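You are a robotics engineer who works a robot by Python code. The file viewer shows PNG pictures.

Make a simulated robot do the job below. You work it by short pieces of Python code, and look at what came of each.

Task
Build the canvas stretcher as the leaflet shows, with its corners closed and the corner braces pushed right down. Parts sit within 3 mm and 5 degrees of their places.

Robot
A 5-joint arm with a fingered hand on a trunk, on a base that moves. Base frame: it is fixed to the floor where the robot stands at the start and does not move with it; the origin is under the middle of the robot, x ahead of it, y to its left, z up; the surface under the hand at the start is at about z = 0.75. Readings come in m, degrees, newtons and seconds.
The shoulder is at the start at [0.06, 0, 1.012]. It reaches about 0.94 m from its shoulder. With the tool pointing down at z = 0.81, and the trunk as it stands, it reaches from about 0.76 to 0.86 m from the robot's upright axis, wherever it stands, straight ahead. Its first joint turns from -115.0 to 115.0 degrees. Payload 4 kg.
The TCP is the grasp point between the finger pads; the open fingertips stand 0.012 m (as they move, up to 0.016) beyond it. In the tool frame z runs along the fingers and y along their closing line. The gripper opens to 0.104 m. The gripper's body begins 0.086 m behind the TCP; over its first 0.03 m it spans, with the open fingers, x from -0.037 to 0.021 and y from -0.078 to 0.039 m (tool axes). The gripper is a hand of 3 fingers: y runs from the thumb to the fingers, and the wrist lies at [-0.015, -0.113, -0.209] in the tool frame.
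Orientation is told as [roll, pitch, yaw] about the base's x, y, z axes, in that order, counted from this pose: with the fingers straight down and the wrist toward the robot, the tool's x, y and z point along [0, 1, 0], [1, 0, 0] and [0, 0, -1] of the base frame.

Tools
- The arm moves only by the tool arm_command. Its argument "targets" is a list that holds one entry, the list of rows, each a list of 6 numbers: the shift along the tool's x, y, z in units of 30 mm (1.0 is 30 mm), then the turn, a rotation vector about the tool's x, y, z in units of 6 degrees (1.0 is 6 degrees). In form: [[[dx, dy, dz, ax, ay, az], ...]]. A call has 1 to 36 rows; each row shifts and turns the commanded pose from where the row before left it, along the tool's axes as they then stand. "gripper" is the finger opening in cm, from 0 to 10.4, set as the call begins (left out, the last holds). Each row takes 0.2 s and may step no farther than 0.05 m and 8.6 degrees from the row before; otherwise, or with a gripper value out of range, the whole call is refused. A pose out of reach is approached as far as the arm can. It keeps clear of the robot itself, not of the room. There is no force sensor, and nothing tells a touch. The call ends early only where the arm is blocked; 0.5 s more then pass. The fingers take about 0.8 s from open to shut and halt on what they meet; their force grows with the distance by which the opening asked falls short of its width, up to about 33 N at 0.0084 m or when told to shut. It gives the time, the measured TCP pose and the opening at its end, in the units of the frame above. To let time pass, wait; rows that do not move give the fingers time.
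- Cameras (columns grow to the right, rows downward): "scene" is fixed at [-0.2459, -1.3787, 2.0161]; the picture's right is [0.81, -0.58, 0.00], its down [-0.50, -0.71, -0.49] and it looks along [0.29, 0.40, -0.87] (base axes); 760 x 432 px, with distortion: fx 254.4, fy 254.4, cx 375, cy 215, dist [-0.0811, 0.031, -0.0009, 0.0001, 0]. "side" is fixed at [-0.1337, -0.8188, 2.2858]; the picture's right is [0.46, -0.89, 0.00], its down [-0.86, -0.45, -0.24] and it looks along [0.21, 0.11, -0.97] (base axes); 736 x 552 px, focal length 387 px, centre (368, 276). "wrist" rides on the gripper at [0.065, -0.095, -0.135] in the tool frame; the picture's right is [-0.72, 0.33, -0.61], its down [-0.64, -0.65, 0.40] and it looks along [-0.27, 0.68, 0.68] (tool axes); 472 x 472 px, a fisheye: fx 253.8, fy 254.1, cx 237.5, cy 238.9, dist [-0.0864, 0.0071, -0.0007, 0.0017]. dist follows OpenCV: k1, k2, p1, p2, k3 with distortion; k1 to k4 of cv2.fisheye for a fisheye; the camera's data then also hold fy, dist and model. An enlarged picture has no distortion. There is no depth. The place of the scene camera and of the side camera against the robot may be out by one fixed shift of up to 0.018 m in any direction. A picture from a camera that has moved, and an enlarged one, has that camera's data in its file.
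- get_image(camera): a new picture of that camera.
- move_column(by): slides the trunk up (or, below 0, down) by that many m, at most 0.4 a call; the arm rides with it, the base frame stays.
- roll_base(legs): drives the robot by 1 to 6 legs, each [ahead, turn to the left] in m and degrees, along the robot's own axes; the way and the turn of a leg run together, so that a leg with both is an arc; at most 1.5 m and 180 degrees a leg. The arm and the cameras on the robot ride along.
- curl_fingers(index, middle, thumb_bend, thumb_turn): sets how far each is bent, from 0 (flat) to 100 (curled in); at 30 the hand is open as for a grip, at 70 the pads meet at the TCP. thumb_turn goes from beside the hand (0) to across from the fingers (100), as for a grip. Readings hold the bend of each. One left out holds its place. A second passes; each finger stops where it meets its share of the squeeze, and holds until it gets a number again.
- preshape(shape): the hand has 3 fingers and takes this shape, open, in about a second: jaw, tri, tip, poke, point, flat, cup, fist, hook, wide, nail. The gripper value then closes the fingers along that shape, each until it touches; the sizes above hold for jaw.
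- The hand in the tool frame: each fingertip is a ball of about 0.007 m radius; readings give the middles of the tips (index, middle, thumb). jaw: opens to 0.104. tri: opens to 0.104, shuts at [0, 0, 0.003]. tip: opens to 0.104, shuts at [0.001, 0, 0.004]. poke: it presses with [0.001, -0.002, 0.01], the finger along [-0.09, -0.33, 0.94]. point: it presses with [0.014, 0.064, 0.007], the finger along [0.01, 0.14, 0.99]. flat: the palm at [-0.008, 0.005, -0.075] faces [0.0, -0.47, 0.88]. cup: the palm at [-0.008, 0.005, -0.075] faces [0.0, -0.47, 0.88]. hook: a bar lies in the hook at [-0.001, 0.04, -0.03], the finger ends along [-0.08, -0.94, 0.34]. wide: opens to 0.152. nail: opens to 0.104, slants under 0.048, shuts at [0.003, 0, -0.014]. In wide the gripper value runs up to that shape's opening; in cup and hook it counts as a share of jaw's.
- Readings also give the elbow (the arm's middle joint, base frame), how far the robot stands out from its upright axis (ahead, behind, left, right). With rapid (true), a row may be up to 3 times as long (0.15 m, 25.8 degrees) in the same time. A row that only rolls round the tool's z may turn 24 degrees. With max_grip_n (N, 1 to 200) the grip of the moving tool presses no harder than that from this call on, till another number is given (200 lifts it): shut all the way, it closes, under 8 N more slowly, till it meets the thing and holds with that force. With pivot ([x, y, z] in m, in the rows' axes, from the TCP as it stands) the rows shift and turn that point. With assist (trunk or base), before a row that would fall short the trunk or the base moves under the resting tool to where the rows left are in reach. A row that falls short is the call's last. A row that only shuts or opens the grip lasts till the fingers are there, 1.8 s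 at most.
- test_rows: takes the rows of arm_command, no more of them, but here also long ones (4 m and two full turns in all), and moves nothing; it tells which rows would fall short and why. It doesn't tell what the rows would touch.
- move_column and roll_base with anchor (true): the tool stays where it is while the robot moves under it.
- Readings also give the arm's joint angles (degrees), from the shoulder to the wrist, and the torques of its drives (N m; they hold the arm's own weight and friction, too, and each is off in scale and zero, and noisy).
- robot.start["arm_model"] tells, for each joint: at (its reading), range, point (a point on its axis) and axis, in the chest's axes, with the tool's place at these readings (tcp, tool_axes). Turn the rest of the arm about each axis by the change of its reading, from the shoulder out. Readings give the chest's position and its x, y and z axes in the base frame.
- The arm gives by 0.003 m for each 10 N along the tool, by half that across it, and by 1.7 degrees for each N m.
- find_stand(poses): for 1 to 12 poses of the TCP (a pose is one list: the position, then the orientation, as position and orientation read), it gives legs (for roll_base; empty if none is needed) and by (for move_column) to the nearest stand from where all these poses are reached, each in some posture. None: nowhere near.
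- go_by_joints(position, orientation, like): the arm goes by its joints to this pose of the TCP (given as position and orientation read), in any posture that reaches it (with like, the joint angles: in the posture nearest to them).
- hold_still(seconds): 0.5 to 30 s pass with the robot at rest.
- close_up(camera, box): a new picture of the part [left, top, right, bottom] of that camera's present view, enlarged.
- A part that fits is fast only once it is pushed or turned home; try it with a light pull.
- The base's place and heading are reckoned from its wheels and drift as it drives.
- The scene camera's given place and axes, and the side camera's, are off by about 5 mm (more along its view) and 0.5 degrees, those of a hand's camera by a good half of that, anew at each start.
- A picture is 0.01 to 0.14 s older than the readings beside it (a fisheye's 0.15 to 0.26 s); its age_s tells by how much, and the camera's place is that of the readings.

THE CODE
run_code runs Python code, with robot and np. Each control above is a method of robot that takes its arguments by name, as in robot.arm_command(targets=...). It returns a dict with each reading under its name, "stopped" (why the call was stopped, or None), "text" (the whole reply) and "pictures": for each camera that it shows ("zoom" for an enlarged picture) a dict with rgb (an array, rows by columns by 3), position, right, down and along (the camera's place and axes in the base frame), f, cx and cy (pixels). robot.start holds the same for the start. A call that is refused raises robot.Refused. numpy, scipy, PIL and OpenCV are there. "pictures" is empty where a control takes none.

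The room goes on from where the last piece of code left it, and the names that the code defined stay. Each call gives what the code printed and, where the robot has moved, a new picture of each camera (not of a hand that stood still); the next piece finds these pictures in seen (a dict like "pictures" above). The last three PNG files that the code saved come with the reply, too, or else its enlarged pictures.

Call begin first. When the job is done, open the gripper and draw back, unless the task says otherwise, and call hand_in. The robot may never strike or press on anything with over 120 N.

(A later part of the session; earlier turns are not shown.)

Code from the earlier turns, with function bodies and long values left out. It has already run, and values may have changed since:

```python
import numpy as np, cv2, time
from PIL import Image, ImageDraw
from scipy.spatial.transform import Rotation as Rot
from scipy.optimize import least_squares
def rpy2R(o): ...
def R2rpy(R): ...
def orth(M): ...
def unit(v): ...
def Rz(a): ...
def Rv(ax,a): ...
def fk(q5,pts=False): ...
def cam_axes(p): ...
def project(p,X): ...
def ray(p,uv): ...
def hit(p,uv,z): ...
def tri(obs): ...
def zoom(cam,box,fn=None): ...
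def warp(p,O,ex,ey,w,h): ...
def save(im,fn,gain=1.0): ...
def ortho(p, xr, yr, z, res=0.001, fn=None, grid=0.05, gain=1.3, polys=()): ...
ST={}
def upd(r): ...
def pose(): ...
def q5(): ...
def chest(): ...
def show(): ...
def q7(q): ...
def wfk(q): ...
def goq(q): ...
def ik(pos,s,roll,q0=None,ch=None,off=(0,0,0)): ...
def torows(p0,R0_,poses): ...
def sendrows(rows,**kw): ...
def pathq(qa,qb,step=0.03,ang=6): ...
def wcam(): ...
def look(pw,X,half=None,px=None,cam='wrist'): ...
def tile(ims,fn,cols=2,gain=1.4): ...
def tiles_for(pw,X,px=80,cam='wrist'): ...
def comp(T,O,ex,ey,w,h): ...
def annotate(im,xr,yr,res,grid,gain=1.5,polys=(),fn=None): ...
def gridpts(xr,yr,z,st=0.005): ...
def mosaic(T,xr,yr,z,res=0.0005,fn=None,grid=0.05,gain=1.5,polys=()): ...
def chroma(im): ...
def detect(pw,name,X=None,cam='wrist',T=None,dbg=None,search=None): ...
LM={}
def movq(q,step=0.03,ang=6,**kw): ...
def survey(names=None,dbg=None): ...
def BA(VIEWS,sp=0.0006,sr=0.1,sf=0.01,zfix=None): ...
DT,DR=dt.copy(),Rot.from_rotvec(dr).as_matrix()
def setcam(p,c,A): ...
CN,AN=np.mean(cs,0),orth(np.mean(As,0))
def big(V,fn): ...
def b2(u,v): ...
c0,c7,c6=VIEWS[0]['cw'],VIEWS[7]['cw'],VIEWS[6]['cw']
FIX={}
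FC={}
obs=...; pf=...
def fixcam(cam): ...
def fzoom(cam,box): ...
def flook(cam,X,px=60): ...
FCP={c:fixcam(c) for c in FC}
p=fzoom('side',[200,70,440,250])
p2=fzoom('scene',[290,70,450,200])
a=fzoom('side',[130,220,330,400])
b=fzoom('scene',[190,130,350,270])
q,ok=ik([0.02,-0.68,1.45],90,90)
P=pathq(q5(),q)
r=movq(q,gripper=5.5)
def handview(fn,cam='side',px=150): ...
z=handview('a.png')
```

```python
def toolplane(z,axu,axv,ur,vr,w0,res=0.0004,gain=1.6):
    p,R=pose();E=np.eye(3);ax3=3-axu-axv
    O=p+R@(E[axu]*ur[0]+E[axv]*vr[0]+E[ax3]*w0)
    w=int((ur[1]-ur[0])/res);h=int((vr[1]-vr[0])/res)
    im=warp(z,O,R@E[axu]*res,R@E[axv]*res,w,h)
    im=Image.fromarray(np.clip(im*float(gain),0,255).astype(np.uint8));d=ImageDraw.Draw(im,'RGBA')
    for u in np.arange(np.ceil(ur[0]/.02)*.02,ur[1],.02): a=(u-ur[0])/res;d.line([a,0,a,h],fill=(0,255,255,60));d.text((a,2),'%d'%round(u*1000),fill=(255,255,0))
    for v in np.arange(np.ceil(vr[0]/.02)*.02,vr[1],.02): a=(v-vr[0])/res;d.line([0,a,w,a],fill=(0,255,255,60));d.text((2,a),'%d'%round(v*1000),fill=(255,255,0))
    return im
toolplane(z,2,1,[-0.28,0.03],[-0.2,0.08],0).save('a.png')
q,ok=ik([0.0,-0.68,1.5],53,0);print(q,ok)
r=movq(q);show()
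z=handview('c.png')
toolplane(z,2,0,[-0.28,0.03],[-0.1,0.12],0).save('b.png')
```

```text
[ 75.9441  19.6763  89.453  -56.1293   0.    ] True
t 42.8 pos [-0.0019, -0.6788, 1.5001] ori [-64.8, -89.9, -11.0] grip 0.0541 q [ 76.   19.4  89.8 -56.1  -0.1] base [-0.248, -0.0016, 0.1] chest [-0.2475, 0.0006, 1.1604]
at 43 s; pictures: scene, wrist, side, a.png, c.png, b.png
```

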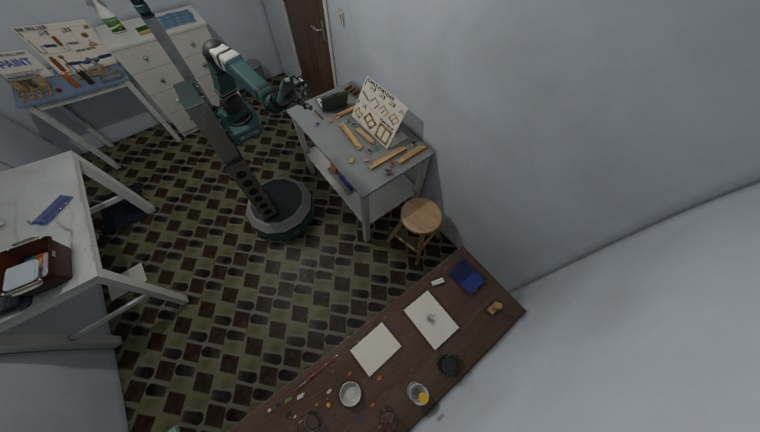

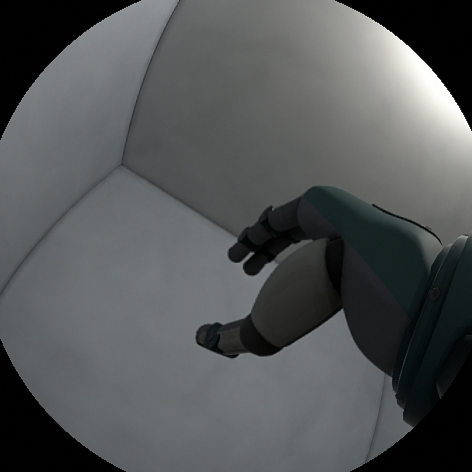

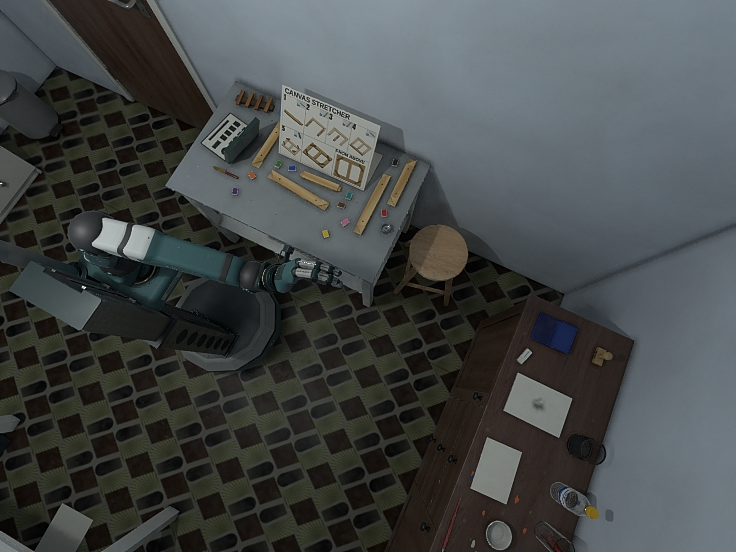

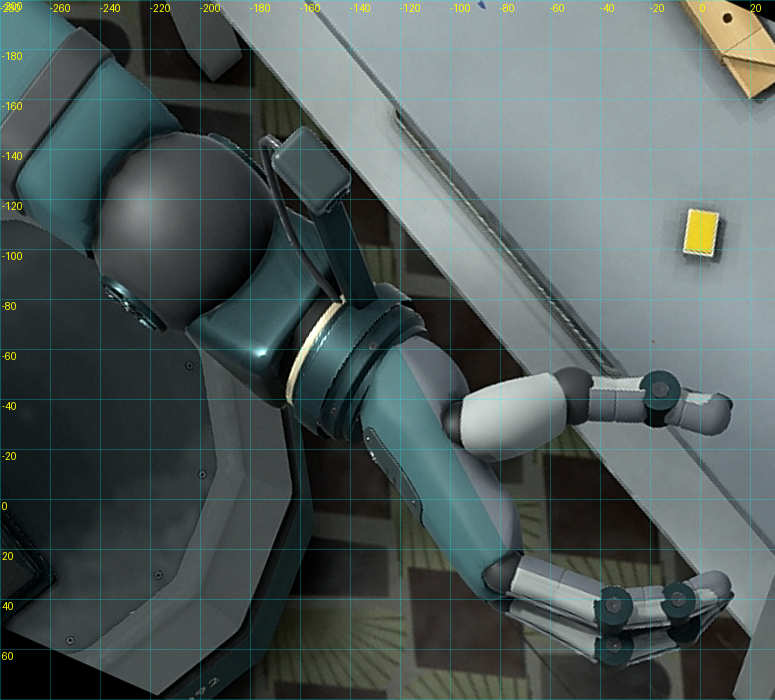

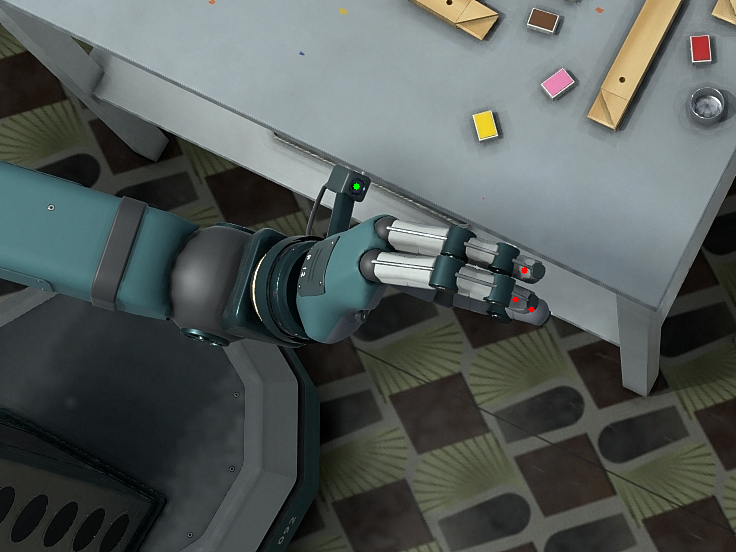

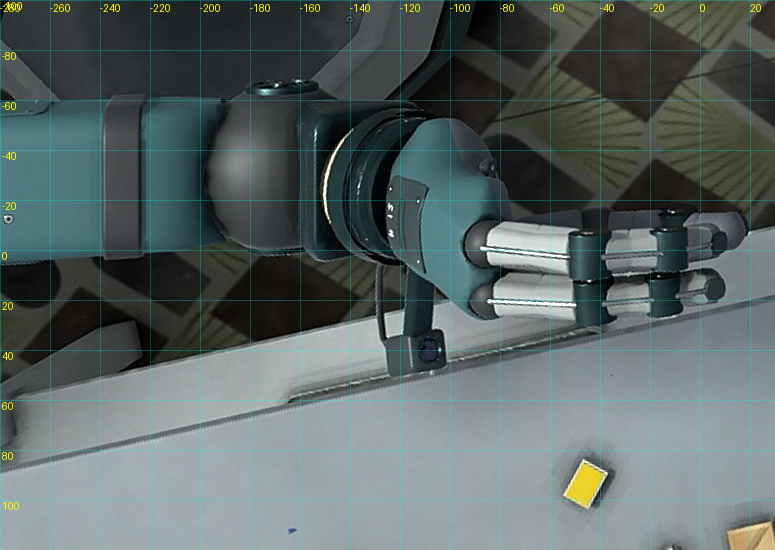

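```python
lib7=r'''
def obb(c,R,h): return (np.array(c,float),np.array(R,float),np.array(h,float))
def plate(a,b,c,th):
    # rectangle with corner a, edges a->b, a->c ; thickness th behind (along -n, n=ex x ey)
    a,b,c=map(np.array,(a,b,c));ex=unit(b-a);v=c-a;v=v-ex*(v@ex);ey=unit(v);n=np.cross(ex,ey)
    return obb(a+(b-a)/2+v/2-n*th/2,np.c_[ex,ey,n],[np.linalg.norm(b-a)/2,np.linalg.norm(v)/2,abs(th)/2])
def sd_obb(B,X):
    c,R,h=B;d=np.abs((X-c)@R)-h
    return np.linalg.norm(np.maximum(d,0),axis=-1)+np.minimum(d.max(-1),0)
def caps(a,b,r,r2=None,st=0.006):
    a=np.array(a,float);b=np.array(b,float);n=int(np.linalg.norm(b-a)/max(st,r/2))+2;t=np.linspace(0,1,n)[:,None]
    return np.c_[a+(b-a)*t,r+((r2 or r)-r)*t]
def handsph(w):
    h=w/2+0.007;S=[];N=[]
    def add(n,s): S.append(s);N.extend([n]*len(s))
    for n,P,rr in [('index',[(.006,h,.0035),(.007,h+.006,-.012),(.008,.5*h+.028,-.037),(.009,.028,-.078)],[.007,.0085,.009,.01]),
                   ('middle',[(-.011,h,.003),(-.011,h+.011,-.010),(-.011,.6*h+.033,-.035),(-.011,.032,-.08)],[.007,.0085,.009,.01]),
                   ('thumb',[(0,-h-.001,.003),(0,-h-.006,-.016),(0,-.6*h-.021,-.05),(0,-.03,-.085)],[.008,.009,.012,.017])]:
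        for i in range(3): add(n,caps(P[i],P[i+1],rr[i],rr[i+1]))
    add('palm',caps((-.008,.005,-.095),(-.015,-.05,-.13),.028,.033))
    add('wrist',caps((-.015,-.06,-.138),(-.015,-.113,-.209),.036,.042))
    add('cam',np.array([np.r_[CN-0.012*AN[:,2],0.021],np.r_[CN-0.03*AN[:,2],0.01]]));add('cam',caps(CN,(-.0,-.065,-.135),.009))
    return np.vstack(S),N
WR,WT=np.eye(3),np.zeros(3)     # odometry -> world
G=dict(qc=None,ch=None,held=None)
def wch():
    if G['ch'] is not None: return G['ch']
    c,C=chest();return WR@c+WT,WR@C
def wfk(q,ch=None):
    c,C=ch or wch();p,R=fk(q);return c+C@p,C@R
def qcur(): return G['qc'] if G['qc'] is not None else q5()
def tool(): return wfk(qcur())
def body(q,w,ch=None):
    c,C=ch or wch();p,R,P=fk(q,True);p=c+C@p;R=C@R;P=c+P@C.T
    S,N=handsph(w);S=np.c_[p+S[:,:3]@R.T,S[:,3]];N=list(N)
    for n,a,b,r in(('fore',P[3],P[2],0.052),('upper',P[2],P[1],0.06)):
        s=caps(a,b,r);S=np.vstack([S,s]);N+=[n]*len(s)
    for dx in(-0.02,0.06,0.11):
        for dy in(-0.1,0,0.1):
            for dz in (-0.16,-0.2):
                S=np.vstack([S,np.r_[c+C@[dx,dy,dz],0.07]]);N.append('trunk')
    if G['held'] is not None:
        s=G['held'];S=np.vstack([S,np.c_[p+s[:,:3]@R.T,s[:,3]]]);N+=['held']*len(s)
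    return S,N
def clear(Q,w=None,ch=None,lim=0.025,skip=(),pr=True):
    w=ST['gripper_width'] if w is None else w;best={}
    for k,q in enumerate(np.atleast_2d(Q)):
        S,N=body(q,w,ch);N=np.array(N)
        for n,B in OB.items():
            if n in skip: continue
            d=sd_obb(B,S[:,:3])-S[:,3]
            for part in set(N[d<lim]):
                m=d[N==part].min()
                if (n,part) not in best or m<best[(n,part)][0]: best[(n,part)]=(m,k)
    L=sorted((round(float(v[0])*1000,1),k[0],str(k[1]),v[1]) for k,v in best.items())
    if pr: print('clear:',L[:14])
    return L
def wik(pos,s,roll,q0=None,off=(0,0,0),ch=None): return ik(pos,s,roll,q0=q0,ch=ch or wch(),off=off)
def densq(Q,step=0.03,ang=6):
    out=[np.array(Q[0],float)]
    for qa,qb in zip(Q,Q[1:]):
        n=len(pathq(np.array(qa,float),np.array(qb,float),step,ang));out+=[np.array(qa)+(np.array(qb)-np.array(qa))*t for t in np.linspace(0,1,n)[1:]]
    return np.array(out)
def runq(Q,**kw):
    P=[wfk(q) for q in Q];r=sendrows(torows(P[0][0],P[0][1],P[1:]),**kw)
    G['qc']=np.array(Q[-1]) if not r.get('stopped') else None
    return r
def goto(q,step=0.03,ang=6,minc=0.015,skip=(),**kw):
    Q=densq([qcur(),q],step,ang);w=max(ST['gripper_width'],kw.get('gripper',0)/100)
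    L=clear(Q,w=w,skip=skip,pr=False)
    if L and L[0][0]<minc*1000: print(L);raise Exception('too close')
    return runq(Q,**kw)
def rawcam():
    return robot.get_image(camera='wrist')['pictures']['wrist']
def camguess(pw):
    A=orth(cam_axes(pw).T);return WR@(pw['position']+A@DT)+WT,WR@A@DR
CT,AT=CN+AN@DT,AN@DR     # true camera in the tool frame
CUR={}
def localise(names=None,search=None,nmax=8,dbg=None,pr=True):
    global WR,WT
    upd(robot.hold_still(seconds=0.5))
    pw=rawcam();c0,A0=camguess(pw);c,A=c0,A0
    names=[n for n in (names or LM) if not LM[n].get('off')]
    names.sort(key=lambda n:np.linalg.norm(LM[n]['X']-c0))
    obs=[]
    def solve(obs):
        def f(x):
            A2=Rot.from_rotvec(x[3:]).as_matrix()@A0
            return np.r_[np.concatenate([(unit(A2.T@(LM[o['name']]['X']-c0-x[:3]))-unit(o['d']))/0.0004 for o in obs]),x[:3]/[.02,.02,.002],x[3:]/np.radians([.15,.15,1.5])]
        s=least_squares(f,np.zeros(6),loss='cauchy',x_scale=0.001,f_scale=3) if len(obs)>3 else least_squares(f,np.zeros(6),x_scale=0.001)
        if len(obs)>3:
            s0=least_squares(f,np.zeros(6),loss='soft_l1',x_scale=0.001);s=least_squares(f,s0.x,loss='cauchy',x_scale=0.001,f_scale=3)
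        return s
    for n in names:
        cw=setcam(pw,c,A)
        if occluded(cw,LM[n]['X']): continue
        if len(obs)<2 and search and LM[n]['kind']!='pan': continue
        o=detect(cw,n,dbg=dbg,search=search if len(obs)<2 else None)
        if o:
            obs.append(o);s=solve(obs);c=c0+s.x[:3];A=Rot.from_rotvec(s.x[3:]).as_matrix()@A0
        if len(obs)>=nmax: break
    if len(obs)<2: print('LOCALISE: too few',[o['name'] for o in obs])
    if obs:
        e=np.linalg.norm(s.fun[:-6].reshape(-1,3),axis=1)*0.0004*np.array([np.linalg.norm(LM[o['name']]['X']-c) for o in obs])*1000
        if pr: print('loc shift mm',(s.x[:3]*1000).round(1),'deg',np.degrees(s.x[3:]).round(2),{o['name']:round(float(k),2) for o,k in zip(obs,e)})
        dR=Rz(np.degrees(s.x[5]));WR=dR@WR;WT=dR@(WT-c0)+c0+np.r_[s.x[:2],0]
    R=A@AT.T;p=c-R@CT
    CUR.update(cw=setcam(pw,c,A),p=p,R=R,obs=obs,n=len(obs))
    # effective chest: the arm model meets the seen hand
    q=qcur();pc,Rc=fk(q);C=WR@chest()[1]
    rv=Rot.from_matrix(R@(C@Rc).T).as_rotvec()
    ax=R@np.array([0,0.6018,0.7986]);C=Rz(np.degrees(rv[2]))@C
    G['ch']=(p-C@pc,C)
    if pr: print('tool',p,R2rpy(R).round(2),'model tilt err',np.degrees(rv).round(2))
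    return CUR['cw']
def occluded(cw,X,margin=0.003):
    R=cam_axes(cw).T@AT.T;p=cw['position']-R@CT
    S,N=handsph(ST['gripper_width']);S=S[[n!='cam' for n in N]];Cc=p+S[:,:3]@R.T-cw['position']
    d=unit(X-cw['position']);t=Cc@d
    if ((np.linalg.norm(Cc-t[:,None]*d,axis=1)<S[:,3]+margin)&(t>0)).any(): return True
    L=np.linalg.norm(X-cw['position']);P=cw['position']+np.arange(0.02,L-0.025,0.003)[:,None]*d
    if len(P)==0: return False
    for n in OB:
        if n in('table','wall') or n in LM: continue
        if (sd_obb(OB[n],P)<0.001).any(): return True
    return False
def wlook(X,half=None,px=None):
    cw=CUR['cw'];return setcam(look(cw,X,half,px),cw['position'],cam_axes(cw).T)
_zoom0=zoom
def zoom(cam,box,fn=None):
    p=_zoom0(cam,box,fn);return p
def look(pw,X,half=None,px=None,cam='wrist'):
    uv=project(pw,X)[0]
    if px is None:
        d=np.linalg.norm(np.array(X)-pw['position']);px=2*half/d*pw['f']
    H,W=pw['rgb'].shape[:2]
    px=min(px,H-2);h=px/2
    u=np.clip(uv[0],h,W-h-1);v=np.clip(uv[1],h,H-h-1)
    return setcam(zoom(cam,[u-h,v-h,u+h,v+h]),pw['position'],cam_axes(pw).T)
def wtiles(X,px=80,cw=None):
    cw=cw or CUR['cw'];return [setcam(t,cw['position'],cam_axes(cw).T) for t in tiles_for(cw,X,px)]
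'''
open('lib7.py','w').write(lib7);exec(lib7)
OB={}
OB['table']=obb([0.468,-0.17,0.735],Rz(1.8),[0.3,0.5,0.015])
OB['wall']=obb([0.885,0,1],Rz(1.8),[0.1,2,1])
OB['leaflet']=plate([0.5137,-0.0363,0.7554],[0.5261,-0.4576,0.7554],[0.6665,-0.0333,1.0135],0.006)
OB['leafbase']=obb([0.62,-0.243,0.753],Rz(1.7),[0.1,0.212,0.003])
print(OB['leaflet'])
OB['lid']=plate([0.3575,0.0714,0.895],[0.5506,0.0379,0.895],[0.366,0.120,0.765],-0.022)
print(OB['lid'])
OB['box']=obb([0.478,0.195,0.762],Rz(-9.8),[0.1,0.072,0.012])
for n in LM:
    if LM[n]['kind']=='pan': OB[n]=obb(np.r_[LM[n]['X'][:2],0.7563],Rz(dict(green=0,blue=-62,orange=62,purple=22,teal=10,brown=95,pink=-25,yellow=45,red=28)[n]),[0.017,0.0125,0.0063])
OB['cup']=obb([0.415,-0.626,0.762],np.eye(3),[0.02,0.02,0.013])
OB['pen']=obb([0.325,0.115,0.755],np.eye(3),[0.006,0.065,0.006])
OB['L1']=obb([0.398,-0.21,0.761],Rz(86),[0.15,0.018,0.011])
OB['SL']=obb([0.53,0.017,0.761],Rz(0),[0.12,0.018,0.011])
OB['SR']=obb([0.635,-0.59,0.761],Rz(3),[0.12,0.018,0.011])
OB['L2']=obb([0.49,-0.52,0.761],Rz(1.5),[0.15,0.018,0.011])
OB['CB']=obb([0.48,-0.275,0.761],Rz(94),[0.098,0.016,0.011])
G['qc']=None
q,ok=wik([0.28,-0.2,0.92],150,0);print(q,ok)
Q=densq([qcur(),[60,20,100,20,0],q]);clear(Q,lim=0.08)
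```

```text
(array([ 0.5989, -0.2446,  0.8829]), array([[ 0.0294,  0.5093, -0.8601],
       [-0.9996,  0.015 , -0.0253],
       [ 0.    ,  0.8605,  0.5095]]), array([0.2107, 0.15  , 0.003 ]))
(array([0.46  , 0.0891, 0.8339]), array([[ 0.9853,  0.0607,  0.1598],
       [-0.1709,  0.3496,  0.9212],
       [ 0.    , -0.9349,  0.3548]]), array([0.098 , 0.0695, 0.011 ]))
[ 25.0631  31.8155 117.962    0.2225   0.    ] True
clear: []
at 43 s; pictures: none, as the robot has not moved
```

```python
r=runq(Q);show()
cw=localise()
tile([wlook([0.405,-0.075,0.76],0.035),wlook([0.387,-0.342,0.76],0.035),wlook([0.385,-0.21,0.76],0.03),wlook([0.485,-0.365,0.76],0.03)],'a.png',gain=1.7)
```

```text
t 49.6 pos [0.2751, -0.2011, 0.9196] ori [-0.1, 7.0, -24.9] grip 0.0541 q [ 25.2  31.5 118.8  -0.3  -0.2] base [-0.248, -0.0016, 0.1] chest [-0.2475, 0.0007, 1.1604]
loc shift mm [-1.8 -1.  -0.1] deg [ 0.   -0.   -0.12] {'sr': 0.04, 'sb1': 0.12, 'sb2': 0.07, 'sy': 0.04, 'orange': 0.07, 'green': 0.05, 'blue': 0.04, 'sb4': 7.37}
tool [ 0.2744 -0.201   0.9193] [ -0.02   6.97 -24.97] model tilt err [-0.02 -0.02  0.09]
at 50 s; pictures: scene, wrist, side, a.png
```

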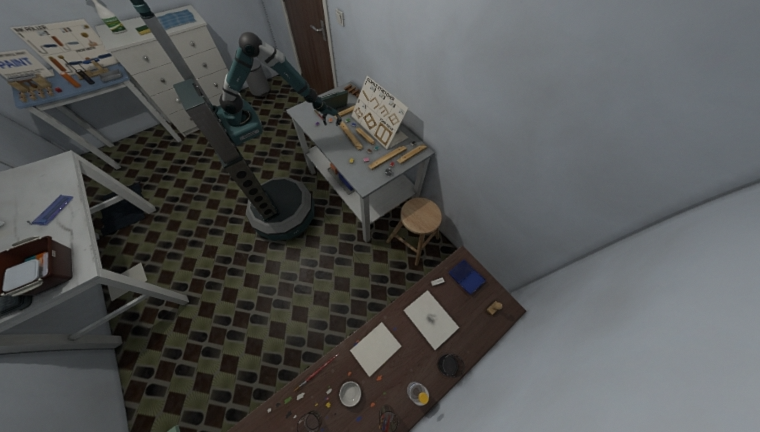

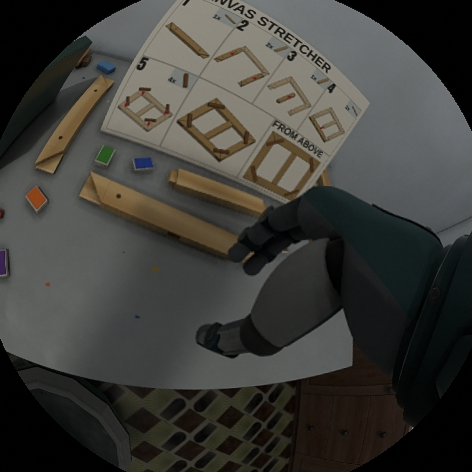

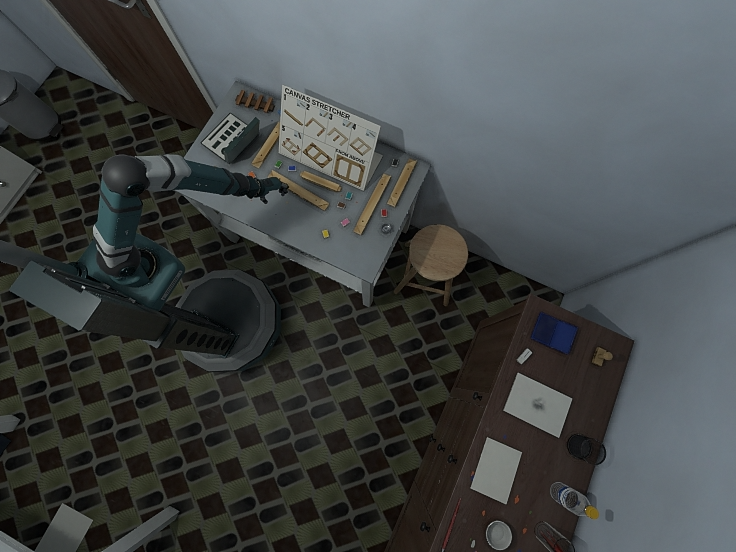

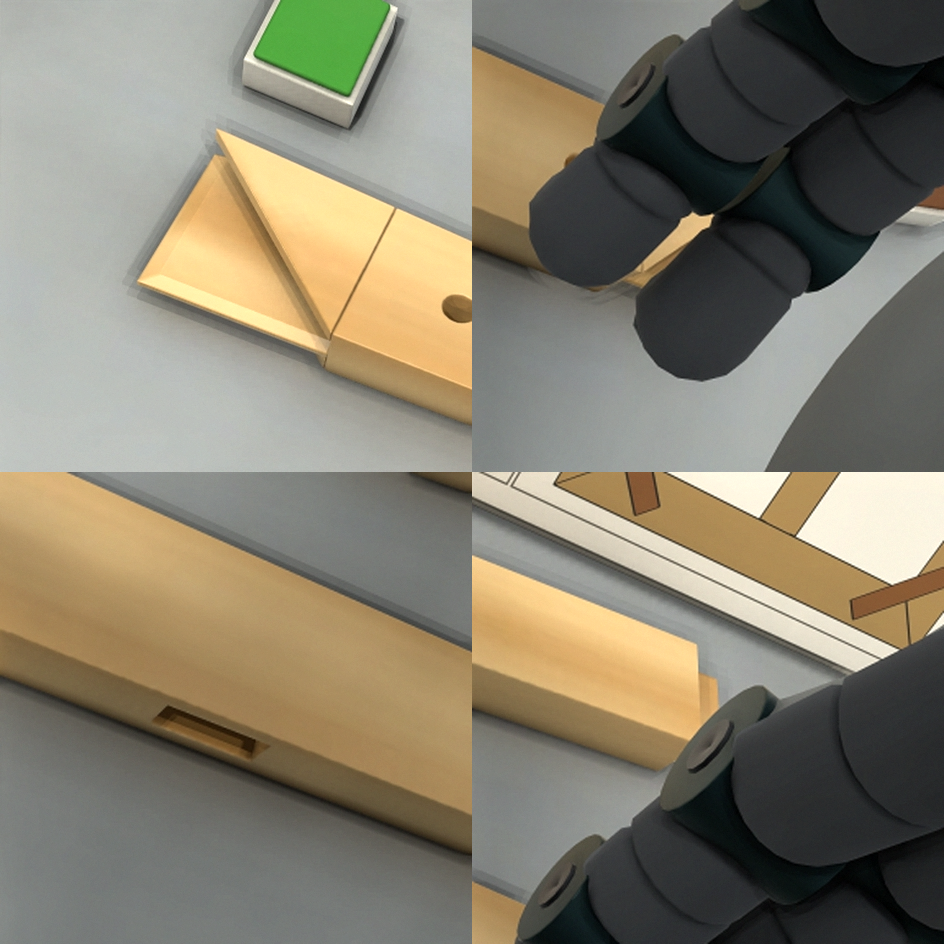

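```python
V1=dict(cw=CUR['cw'],T=wtiles(np.vstack([gridpts([0.38,0.43],[-0.32,-0.05],0.76),gridpts([0.46,0.5],[-0.37,-0.17],0.76),gridpts([0.41,0.65],[0,0.04],0.76)]),px=70))
LM['sb4']['off']=True
q,ok=wik([0.30,-0.17,0.805],112,0);print(q,ok)
clear(densq([qcur(),q]),lim=0.05)
r=goto(q);show()
cw=localise()
tile([wlook([0.405,-0.075,0.76],0.035),wlook([0.43,0.017,0.76],0.035),wlook([0.385,-0.21,0.76],0.03),wlook([0.47,-0.18,0.76],0.03)],'a.png',gain=1.7)
```

```text
[ 20.7772  62.6383 123.7461 -74.3844   0.    ] True
clear: [(26.4, 'table', 'thumb', 7)]
t 52.0 pos [0.3027, -0.1689, 0.8051] ori [-0.3, -30.9, -20.5] grip 0.0541 q [ 20.9  62.6 124.  -74.4  -0.2] base [-0.248, -0.0016, 0.1] chest [-0.2475, 0.0007, 1.1604]
loc shift mm [ 0.4  0.1 -1.9] deg [-0.06 -0.03 -0.01] {'sr': 0.02, 'sb1': 0.01, 'sb2': 0.07, 'orange': 0.08, 'sy': 0.03, 'green': 0.09}
tool [ 0.3022 -0.1701  0.8047] [ -0.27 -30.81 -20.63] model tilt err [-0.15  0.26  0.02]
at 52 s; pictures: scene, wrist, side, a.png
```

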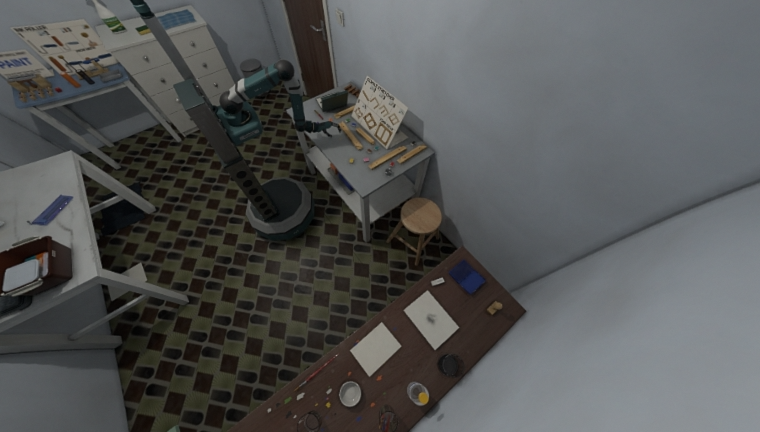

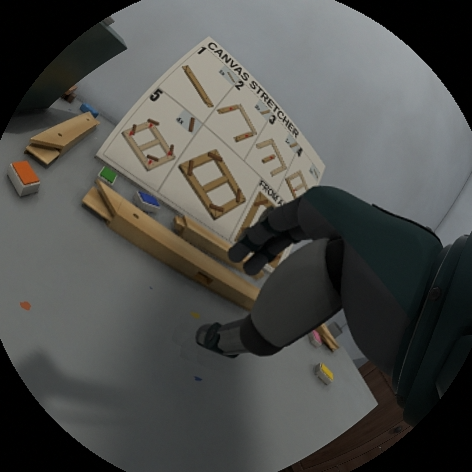

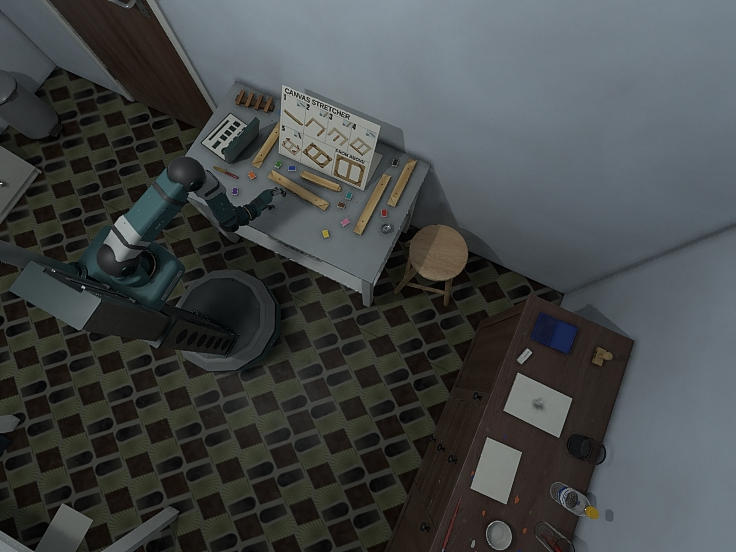

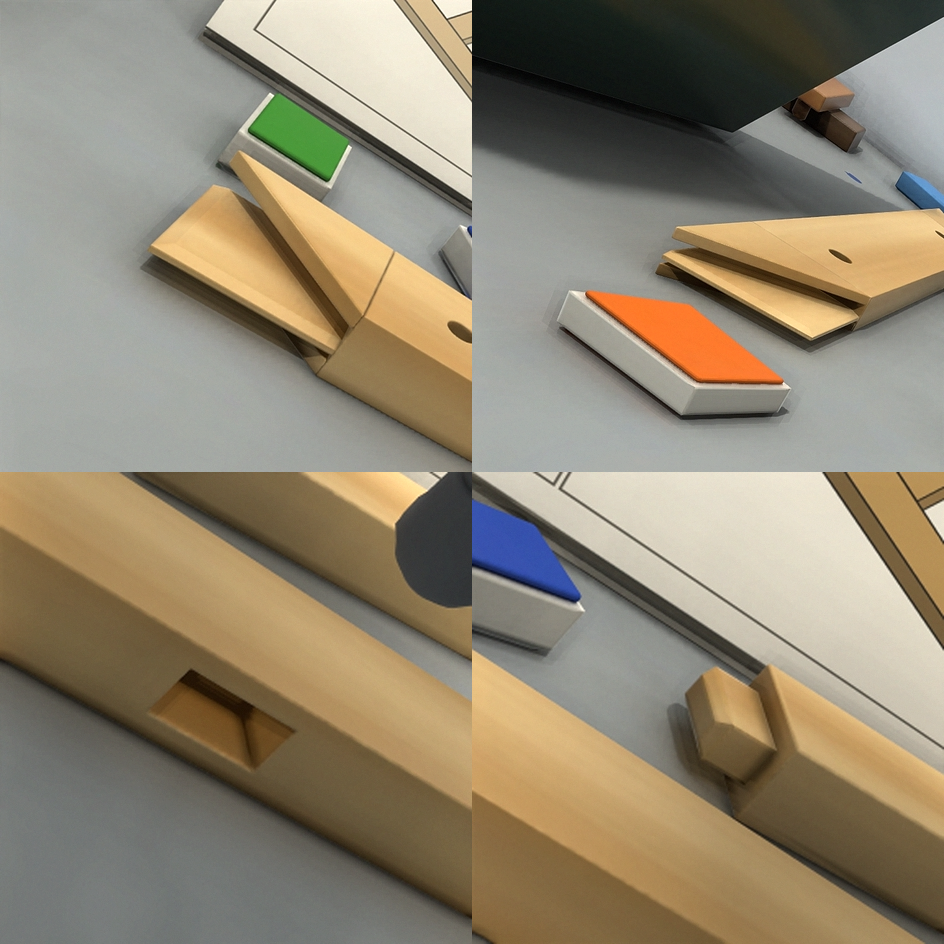

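```python
V2=dict(cw=CUR['cw'],T=wtiles(np.vstack([gridpts([0.38,0.43],[-0.25,-0.05],0.76),gridpts([0.38,0.43],[-0.25,-0.05],0.775),gridpts([0.46,0.5],[-0.22,-0.17],0.76),gridpts([0.41,0.5],[0,0.04],0.76)]),px=80))
ims=[np.array(mosaic(V['T'],[0.375,0.44],[-0.12,-0.045],0.772,res=0.000125,grid=0.01,gain=1.6)) for V in (V1,V2)]
tile(ims,'a.png',gain=1)
```

```text
at 52 s; pictures: a.png
```

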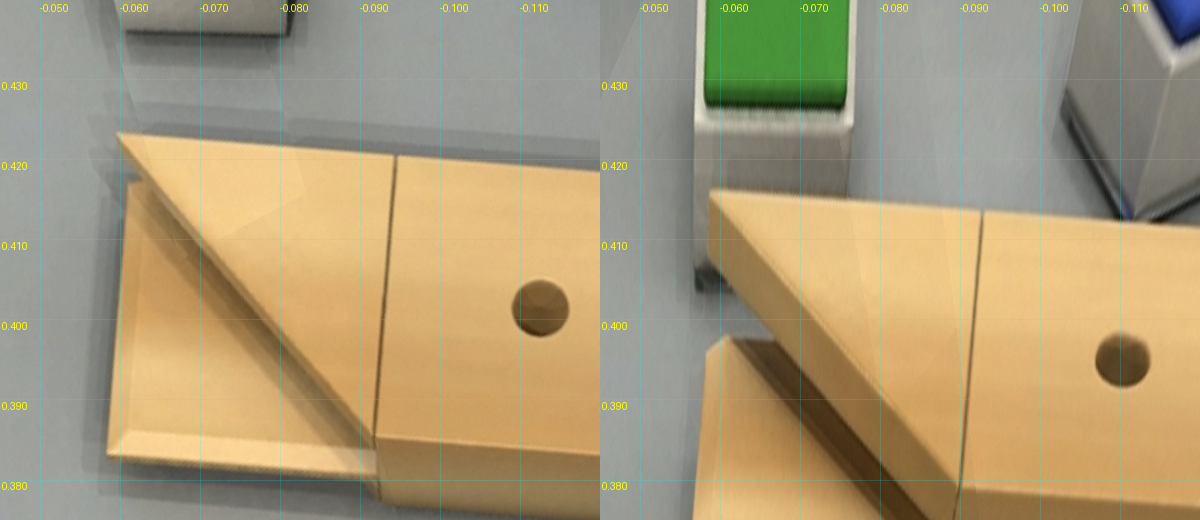

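```python
def m2w(u,v,xr,yr,z,res): return np.array([xr[1]-v*res,yr[1]-u*res,z])
def triw(obs):
    A=np.zeros((3,3));b=np.zeros(3)
    for c,X in obs:
        d=unit(X-c);M=np.eye(3)-np.outer(d,d);A+=M;b+=M@c
    X=np.linalg.solve(A,b);return X,[round(1000*float(np.linalg.norm(np.cross(X-c,unit(Y-c)))),2) for c,Y in obs]
f=lambda u,v:m2w(u,v,[0.375,0.44],[-0.12,-0.045],0.772,0.000125)
for n,a,b in [('hole',(540.5,308),(522.5,359.5)),('tip',(117,132),(110,189)),('sh_out',(396,155),(383,210)),('sh_in',(374,436),(360,488))]:
    print(n,triw([(V1['cw']['position'],f(*a)),(V2['cw']['position'],f(*b))]))
```

```text
hole (array([ 0.4039, -0.1127,  0.7677]), [0.03, 0.03])
tip (array([ 0.4263, -0.0589,  0.7676]), [0.02, 0.02])
sh_out (array([ 0.4233, -0.0944,  0.7678]), [0.09, 0.09])
sh_in (array([ 0.3879, -0.0916,  0.7674]), [0.08, 0.08])
at 52 s; pictures: none, as the robot has not moved
```

```python
lib8=r'''
TH=0.0177;ZT=0.75+TH;BW=0.0356;HR=0.0036
def findhole(p,X,search=0.006,dbg=None,R=np.eye(3)):
    X=np.array(X,float);res=0.0001;half=search+0.006;n=int(2*half/res)
    ex,ey=-R[:,1]*res,-R[:,0]*res;O=X-(ex+ey)*(n-1)/2
    im=warp(p,O,ex,ey,n,n);g=np.log(cv2.GaussianBlur(im.astype(np.float32).sum(2),(0,0),1.0)+30)
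    gx=cv2.Sobel(g,cv2.CV_32F,1,0)/8;gy=cv2.Sobel(g,cv2.CV_32F,0,1)/8;m=np.hypot(gx,gy)+0.012
    r=HR/res;k=int(r+5);yy,xx=np.mgrid[-k:k+1,-k:k+1].astype(np.float32);rr=np.hypot(xx,yy)+1e-6;ring=np.exp(-(rr-r)**2/4);ring/=ring.sum()
    sc=cv2.filter2D(gx/m,-1,ring*xx/rr)+cv2.filter2D(gy/m,-1,ring*yy/rr)
    yy,xx=np.mgrid[:n,:n];sc[np.hypot(xx-n/2,yy-n/2)*res>search]=0
    j,i=np.unravel_index(np.argmax(sc),sc.shape);s=float(sc[j,i])
    a=np.linspace(0,2*np.pi,72,endpoint=False);t=np.arange(r-5,r+5.01,0.25)
    U=(i+np.cos(a)[:,None]*t).astype(np.float32);V=(j+np.sin(a)[:,None]*t).astype(np.float32)
    gl=cv2.GaussianBlur(im.astype(np.float32).sum(2),(0,0),1.2)
    pr=np.gradient(cv2.remap(gl,U,V,cv2.INTER_CUBIC),axis=1);pr=np.maximum(pr-0.6*pr.max(1,keepdims=True),0)+1e-9
    rad=(pr*t).sum(1)/pr.sum(1)
    o=least_squares(lambda x:np.r_[(x[0]*np.cos(a)+x[1]*np.sin(a)+x[2]-rad)/0.5,(x[2]-r)/1.0],[0,0,r],loss='cauchy');x=o.x
    Xd=O+ex*(i+x[0])+ey*(j+x[1])
    if dbg is not None:
        im=im.copy();cv2.circle(im,(int((i+x[0])*16),int((j+x[1])*16)),int(x[2]*16),(0,255,0) if s>0.2 else(255,0,0),1,shift=4);dbg.append(cv2.resize(im,(240,240)))
    return dict(X=Xd,score=s,r=x[2]*res,c=p['position'])
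def besttile(T,X):
    def m(p):
        u,v=project(p,X)[0];H,W=p['rgb'].shape[:2];return min(u,v,W-u,H-v)
    return max(T,key=m)
def facewarp(T,O,eu,ev,ur,vr,res=0.0001,grid=0.005,gain=1.7):
    w=int((ur[1]-ur[0])/res);h=int((vr[1]-vr[0])/res);eu=np.array(eu,float);ev=np.array(ev,float)
    im=comp(T,np.array(O)+eu*ur[0]+ev*vr[1],eu*res,-ev*res,w,h)
    im=Image.fromarray(np.clip(im*float(gain),0,255).astype(np.uint8));d=ImageDraw.Draw(im,'RGBA')
    for u in np.arange(np.ceil(ur[0]/grid)*grid,ur[1],grid): a=(u-ur[0])/res;d.line([a,0,a,h],fill=(0,255,255,50));d.text((a,2),'%d'%round(u*1000),fill=(255,255,0))
    for v in np.arange(np.ceil(vr[0]/grid)*grid,vr[1],grid): a=(vr[1]-v)/res;d.line([0,a,w,a],fill=(0,255,255,50));d.text((2,a),'%d'%round(v*1000),fill=(255,255,0))
    return np.array(im)
'''
open('lib8.py','w').write(lib8);exec(lib8)
dbg=[]
for V in (V1,V2):
    for X in ([0.4039,-0.1127,ZT],[0.472,0.019,ZT],[0.603,0.02,ZT]):
        print(findhole(besttile(V['T'],X),X,dbg=dbg))
a=flook('side',[0.39,-0.3,ZT]);print(findhole(a,[0.388,-0.303,ZT],dbg=dbg))
a=flook('scene',[0.39,-0.3,ZT]);print(findhole(a,[0.388,-0.303,ZT],dbg=dbg))
tile(dbg,'a.png',cols=4)
```

```text
{'X': array([ 0.4039, -0.1126,  0.7677]), 'score': 0.8880804777145386, 'r': np.float64(0.0035885141684865226), 'c': array([ 0.2342, -0.1085,  1.0647])}
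{'X': array([0.4669, 0.0176, 0.7677]), 'score': 0.14540277421474457, 'r': np.float64(0.0036439464890918615), 'c': array([ 0.2342, -0.1085,  1.0647])}
{'X': array([0.598 , 0.0176, 0.7677]), 'score': 0.13768433034420013, 'r': np.float64(0.0036327583599009973), 'c': array([ 0.2342, -0.1085,  1.0647])}
{'X': array([ 0.4039, -0.1126,  0.7677]), 'score': 0.8560067415237427, 'r': np.float64(0.003545907877353503), 'c': array([ 0.187 , -0.0547,  0.8731])}
{'X': array([0.4659, 0.0173, 0.7677]), 'score': 0.7206233739852905, 'r': np.float64(0.003500944882323171), 'c': array([ 0.187 , -0.0547,  0.8731])}
{'X': array([0.5967, 0.0183, 0.7677]), 'score': 0.1882927119731903, 'r': np.float64(0.003622036374773699), 'c': array([ 0.187 , -0.0547,  0.8731])}
{'X': array([ 0.3888, -0.3003,  0.7677]), 'score': 0.8940683603286743, 'r': np.float64(0.0035846166623289956), 'c': array([-0.1358, -0.8278,  2.2857])}
{'X': array([ 0.3886, -0.3005,  0.7677]), 'score': 0.8436132669448853, 'r': np.float64(0.0034956839392384738), 'c': array([-0.2502, -1.3936,  2.015 ])}
at 52 s; pictures: a.png
```

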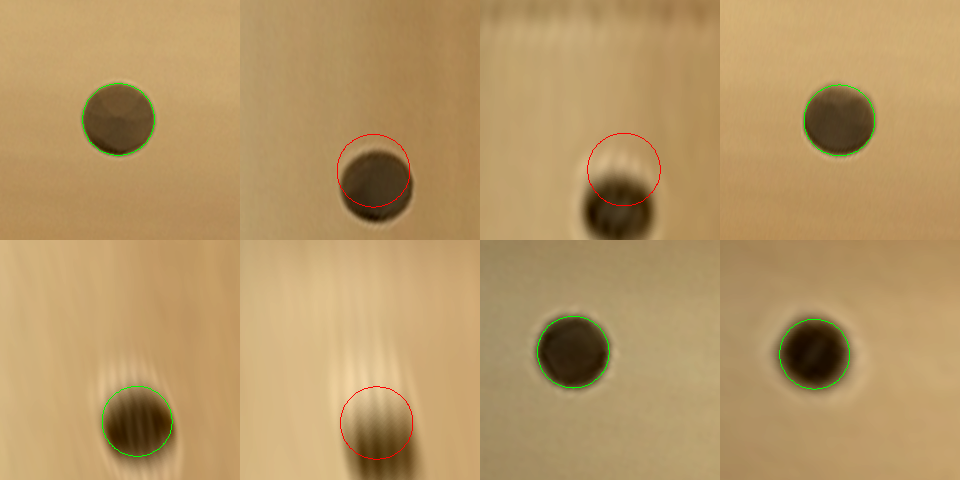

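```python
dbg=[];HO={}
for n,Xs in dict(L1=[(0.4039,-0.1126),(0.3887,-0.3004)],SL=[(0.465,0.0173),(0.594,0.018)],SR=[(0.702,-0.583),(0.574,-0.59)],L2=[(0.584,-0.517),(0.397,-0.522)]).items():
    HO[n]=[]
    for X in Xs:
        X=np.r_[X,ZT];o=[findhole(flook(c,X,50),X,search=0.008,dbg=dbg) for c in('side','scene')]
        print(n,[(k['X'][:2],round(k['score'],2)) for k in o]);HO[n].append(o[0]['X'])
    print('  spacing',np.linalg.norm(HO[n][0]-HO[n][1]))
tile(dbg,'b.png',cols=8)
c=(HO['L1'][0]+HO['L1'][1])/2;u=unit(HO['L1'][1]-HO['L1'][0]);v=np.cross([0,0,1],u);print(c,u,v)
O=np.r_[c[:2],0.75]-v*BW/2
a=facewarp(V2['T'],O,u,[0,0,1],[-0.155,-0.095],[-0.004,0.026],res=0.00007)
b=facewarp(V2['T'],O,u,[0,0,1],[-0.03,0.03],[-0.004,0.026],res=0.00007)
tile([a,b],'a.png',cols=1,gain=1)
```

```text
L1 [(array([ 0.4039, -0.1126]), 0.89), (array([ 0.4041, -0.1126]), 0.84)]
L1 [(array([ 0.3887, -0.3003]), 0.9), (array([ 0.3887, -0.3004]), 0.85)]
  spacing 0.18831905248405265
SL [(array([0.4652, 0.0172]), 0.88), (array([0.4654, 0.0175]), 0.82)]
SL [(array([0.5933, 0.0176]), 0.89), (array([0.5877, 0.0175]), 0.15)]
  spacing 0.12812468606713567
SR [(array([ 0.7015, -0.5841]), 0.89), (array([ 0.702 , -0.5845]), 0.84)]
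SR [(array([ 0.5737, -0.5899]), 0.89), (array([ 0.5737, -0.5902]), 0.85)]
  spacing 0.12793132087204334
L2 [(array([ 0.5841, -0.5164]), 0.89), (array([ 0.5843, -0.5164]), 0.85)]
L2 [(array([ 0.3961, -0.522 ]), 0.9), (array([ 0.396 , -0.5218]), 0.86)]
  spacing 0.18809329910693515
[ 0.3963 -0.2065  0.7677] [-0.0806 -0.9967  0.    ] [ 0.9967 -0.0806  0.    ]
at 52 s; pictures: b.png, a.png
```

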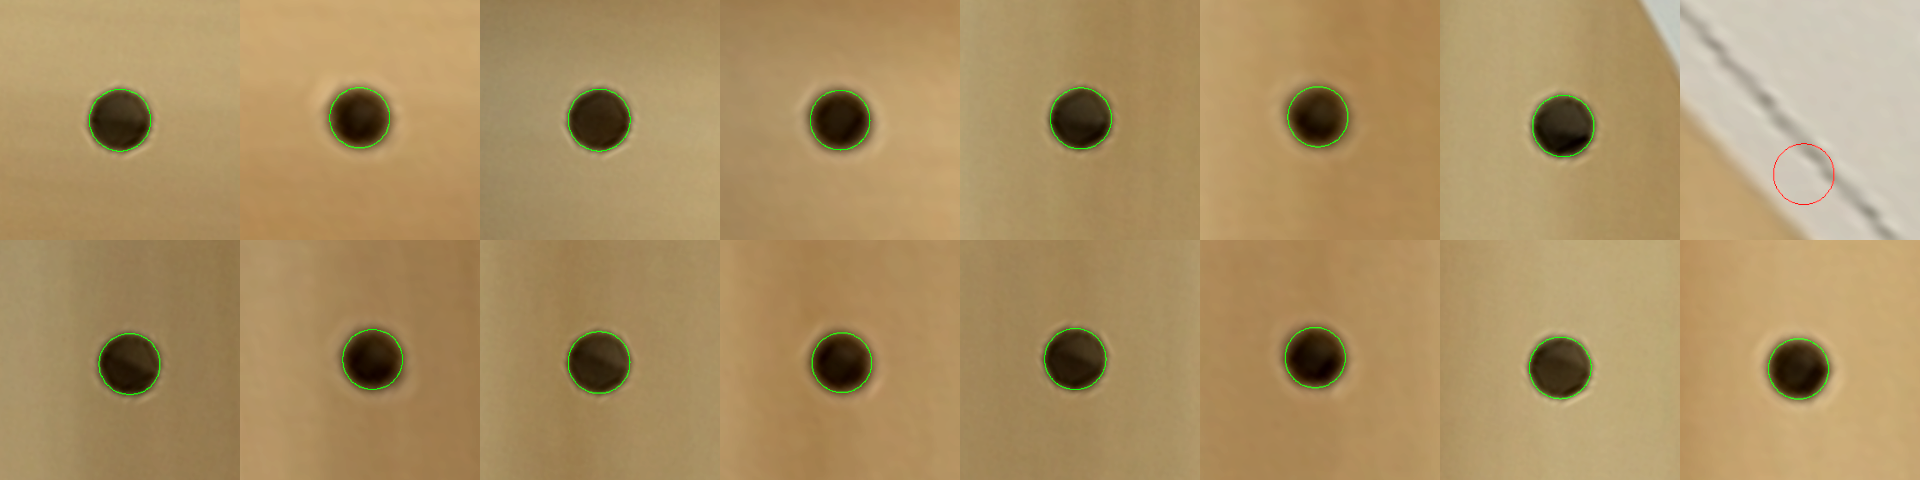

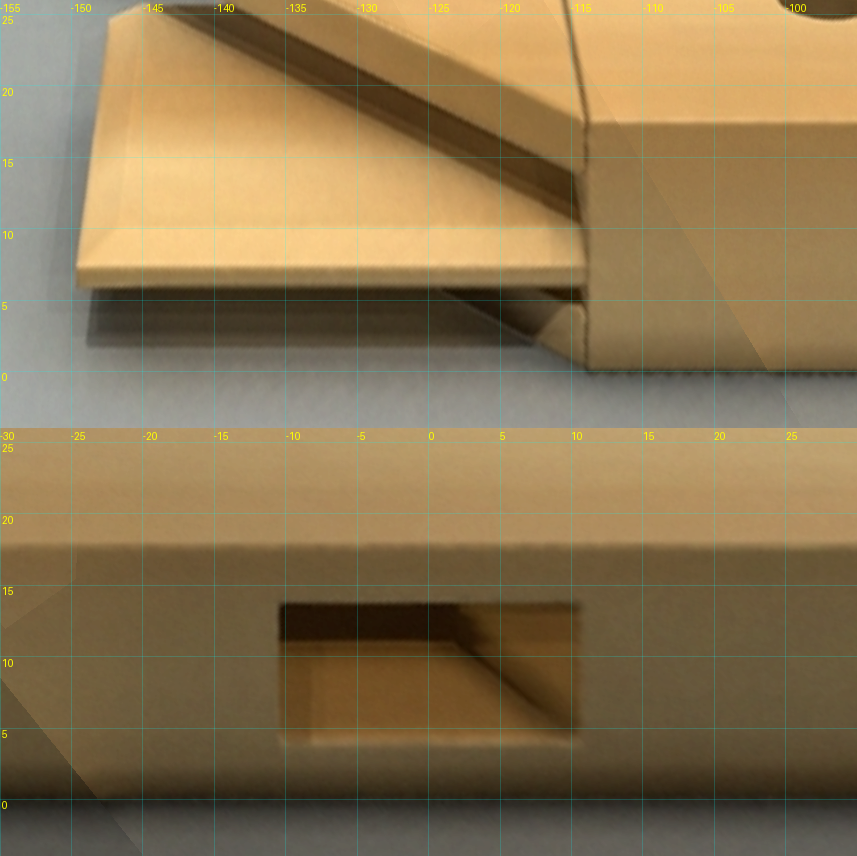

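```python
q,ok=wik([0.25,-0.15,0.95],143,0);r=goto(q);show()
for sh in('tri','tip','nail','wide','jaw'):
    r=upd(robot.preshape(shape=sh))
    for g in(5.5,3.6,1.6):
        r=upd(robot.arm_command(targets=[[[0]*6]],gripper=g));print(sh,g,ST['gripper_width'],ST['fingertips'],ST['bend'],ST['position'])
```

```text
t 54.5 pos [0.2521, -0.1486, 0.9518] ori [0.0, -0.1, -20.8] grip 0.0541 q [ 20.8  21.4 132.2 -10.6   0. ] base [-0.248, -0.0016, 0.1] chest [-0.2474, 0.0008, 1.1603]
tri 5.5 0.053 [[0.0078, 0.0351, 0.0043], [-0.0089, 0.0347, 0.0035], [0.0, -0.0329, 0.0037]] [49.0, 50.0, 51.0, 100.0] [0.2522, -0.1485, 0.9517]
tri 3.6 0.0343 [[0.0077, 0.0263, 0.0039], [-0.0087, 0.0249, 0.0039], [0.0008, -0.0253, 0.0033]] [56.0, 56.0, 57.0, 100.0] [0.2523, -0.1485, 0.9517]
tri 1.6 0.0124 [[0.0079, 0.0145, 0.0036], [-0.009, 0.0137, 0.0036], [0.0008, -0.0144, 0.003]] [64.0, 64.0, 65.0, 100.0] [0.2522, -0.1485, 0.9517]
tip 5.5 0.0491 [[0.0003, 0.0336, 0.0034], [-0.009, -0.004, -0.0484], [0.0003, -0.0338, 0.002]] [49.0, 93.0, 51.0, 100.0] [0.2523, -0.1485, 0.9517]
tip 3.6 0.0317 [[-0.0001, 0.0233, 0.0035], [-0.0084, -0.0044, -0.0472], [0.0008, -0.0225, 0.003]] [58.0, 93.0, 58.0, 100.0] [0.2523, -0.1485, 0.9517]
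tip 1.6 0.016 [[0.001, 0.0128, 0.0032], [-0.0084, -0.0044, -0.0472], [-0.0002, -0.0132, 0.0015]] [66.0, 93.0, 65.0, 100.0] [0.2522, -0.1485, 0.9517]
nail 5.5 0.0572 [[-0.0001, 0.0302, -0.0083], [-0.0085, -0.0044, -0.0481], [0.0003, -0.0327, -0.0071]] [58.0, 94.0, 37.0, 100.0] [0.2523, -0.1485, 0.9517]
nail 3.6 0.0359 [[0.0025, 0.0241, -0.0135], [-0.008, -0.0039, -0.0466], [0.001, -0.0266, -0.015]] [68.0, 93.0, 47.0, 100.0] [0.2523, -0.1485, 0.9517]
nail 1.6 0.016 [[0.003, 0.0159, -0.0133], [-0.0095, -0.004, -0.0466], [0.002, -0.017, -0.0143]] [72.0, 93.0, 50.0, 100.0] [0.2523, -0.1485, 0.9517]
wide 5.5 0.0524 [[0.0064, 0.0345, 0.0041], [-0.0109, 0.0335, 0.004], [0.0002, -0.0345, 0.0024]] [49.0, 49.0, 50.0, 100.0] [0.2523, -0.1485, 0.9517]
wide 3.6 0.0358 [[0.0067, 0.0254, 0.0043], [-0.011, 0.0256, 0.0042], [-0.0001, -0.0256, 0.0027]] [56.0, 56.0, 55.0, 100.0] [0.2523, -0.1485, 0.9517]
wide 1.6 0.0158 [[0.0063, 0.007, 0.0019], [-0.0112, 0.0129, 0.0019], [0.001, -0.0052, -0.0012]] [71.0, 67.0, 65.0, 100.0] [0.2522, -0.1485, 0.9517]
jaw 5.5 0.0539 [[0.0067, 0.0341, 0.0047], [-0.0106, 0.0353, 0.0045], [0.0008, -0.0343, 0.0029]] [49.0, 49.0, 50.0, 100.0] [0.2522, -0.1485, 0.9517]
jaw 3.6 0.0363 [[0.0062, 0.0244, 0.0036], [-0.0113, 0.0243, 0.0041], [0.0003, -0.0262, 0.0034]] [56.0, 56.0, 56.0, 100.0] [0.2523, -0.1485, 0.9517]
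jaw 1.6 0.0164 [[0.0064, 0.015, 0.0038], [-0.0108, 0.0149, 0.0043], [-0.0003, -0.0161, 0.0033]] [64.0, 64.0, 64.0, 100.0] [0.2523, -0.1485, 0.9517]
at 80 s; pictures: scene, wrist, side
```

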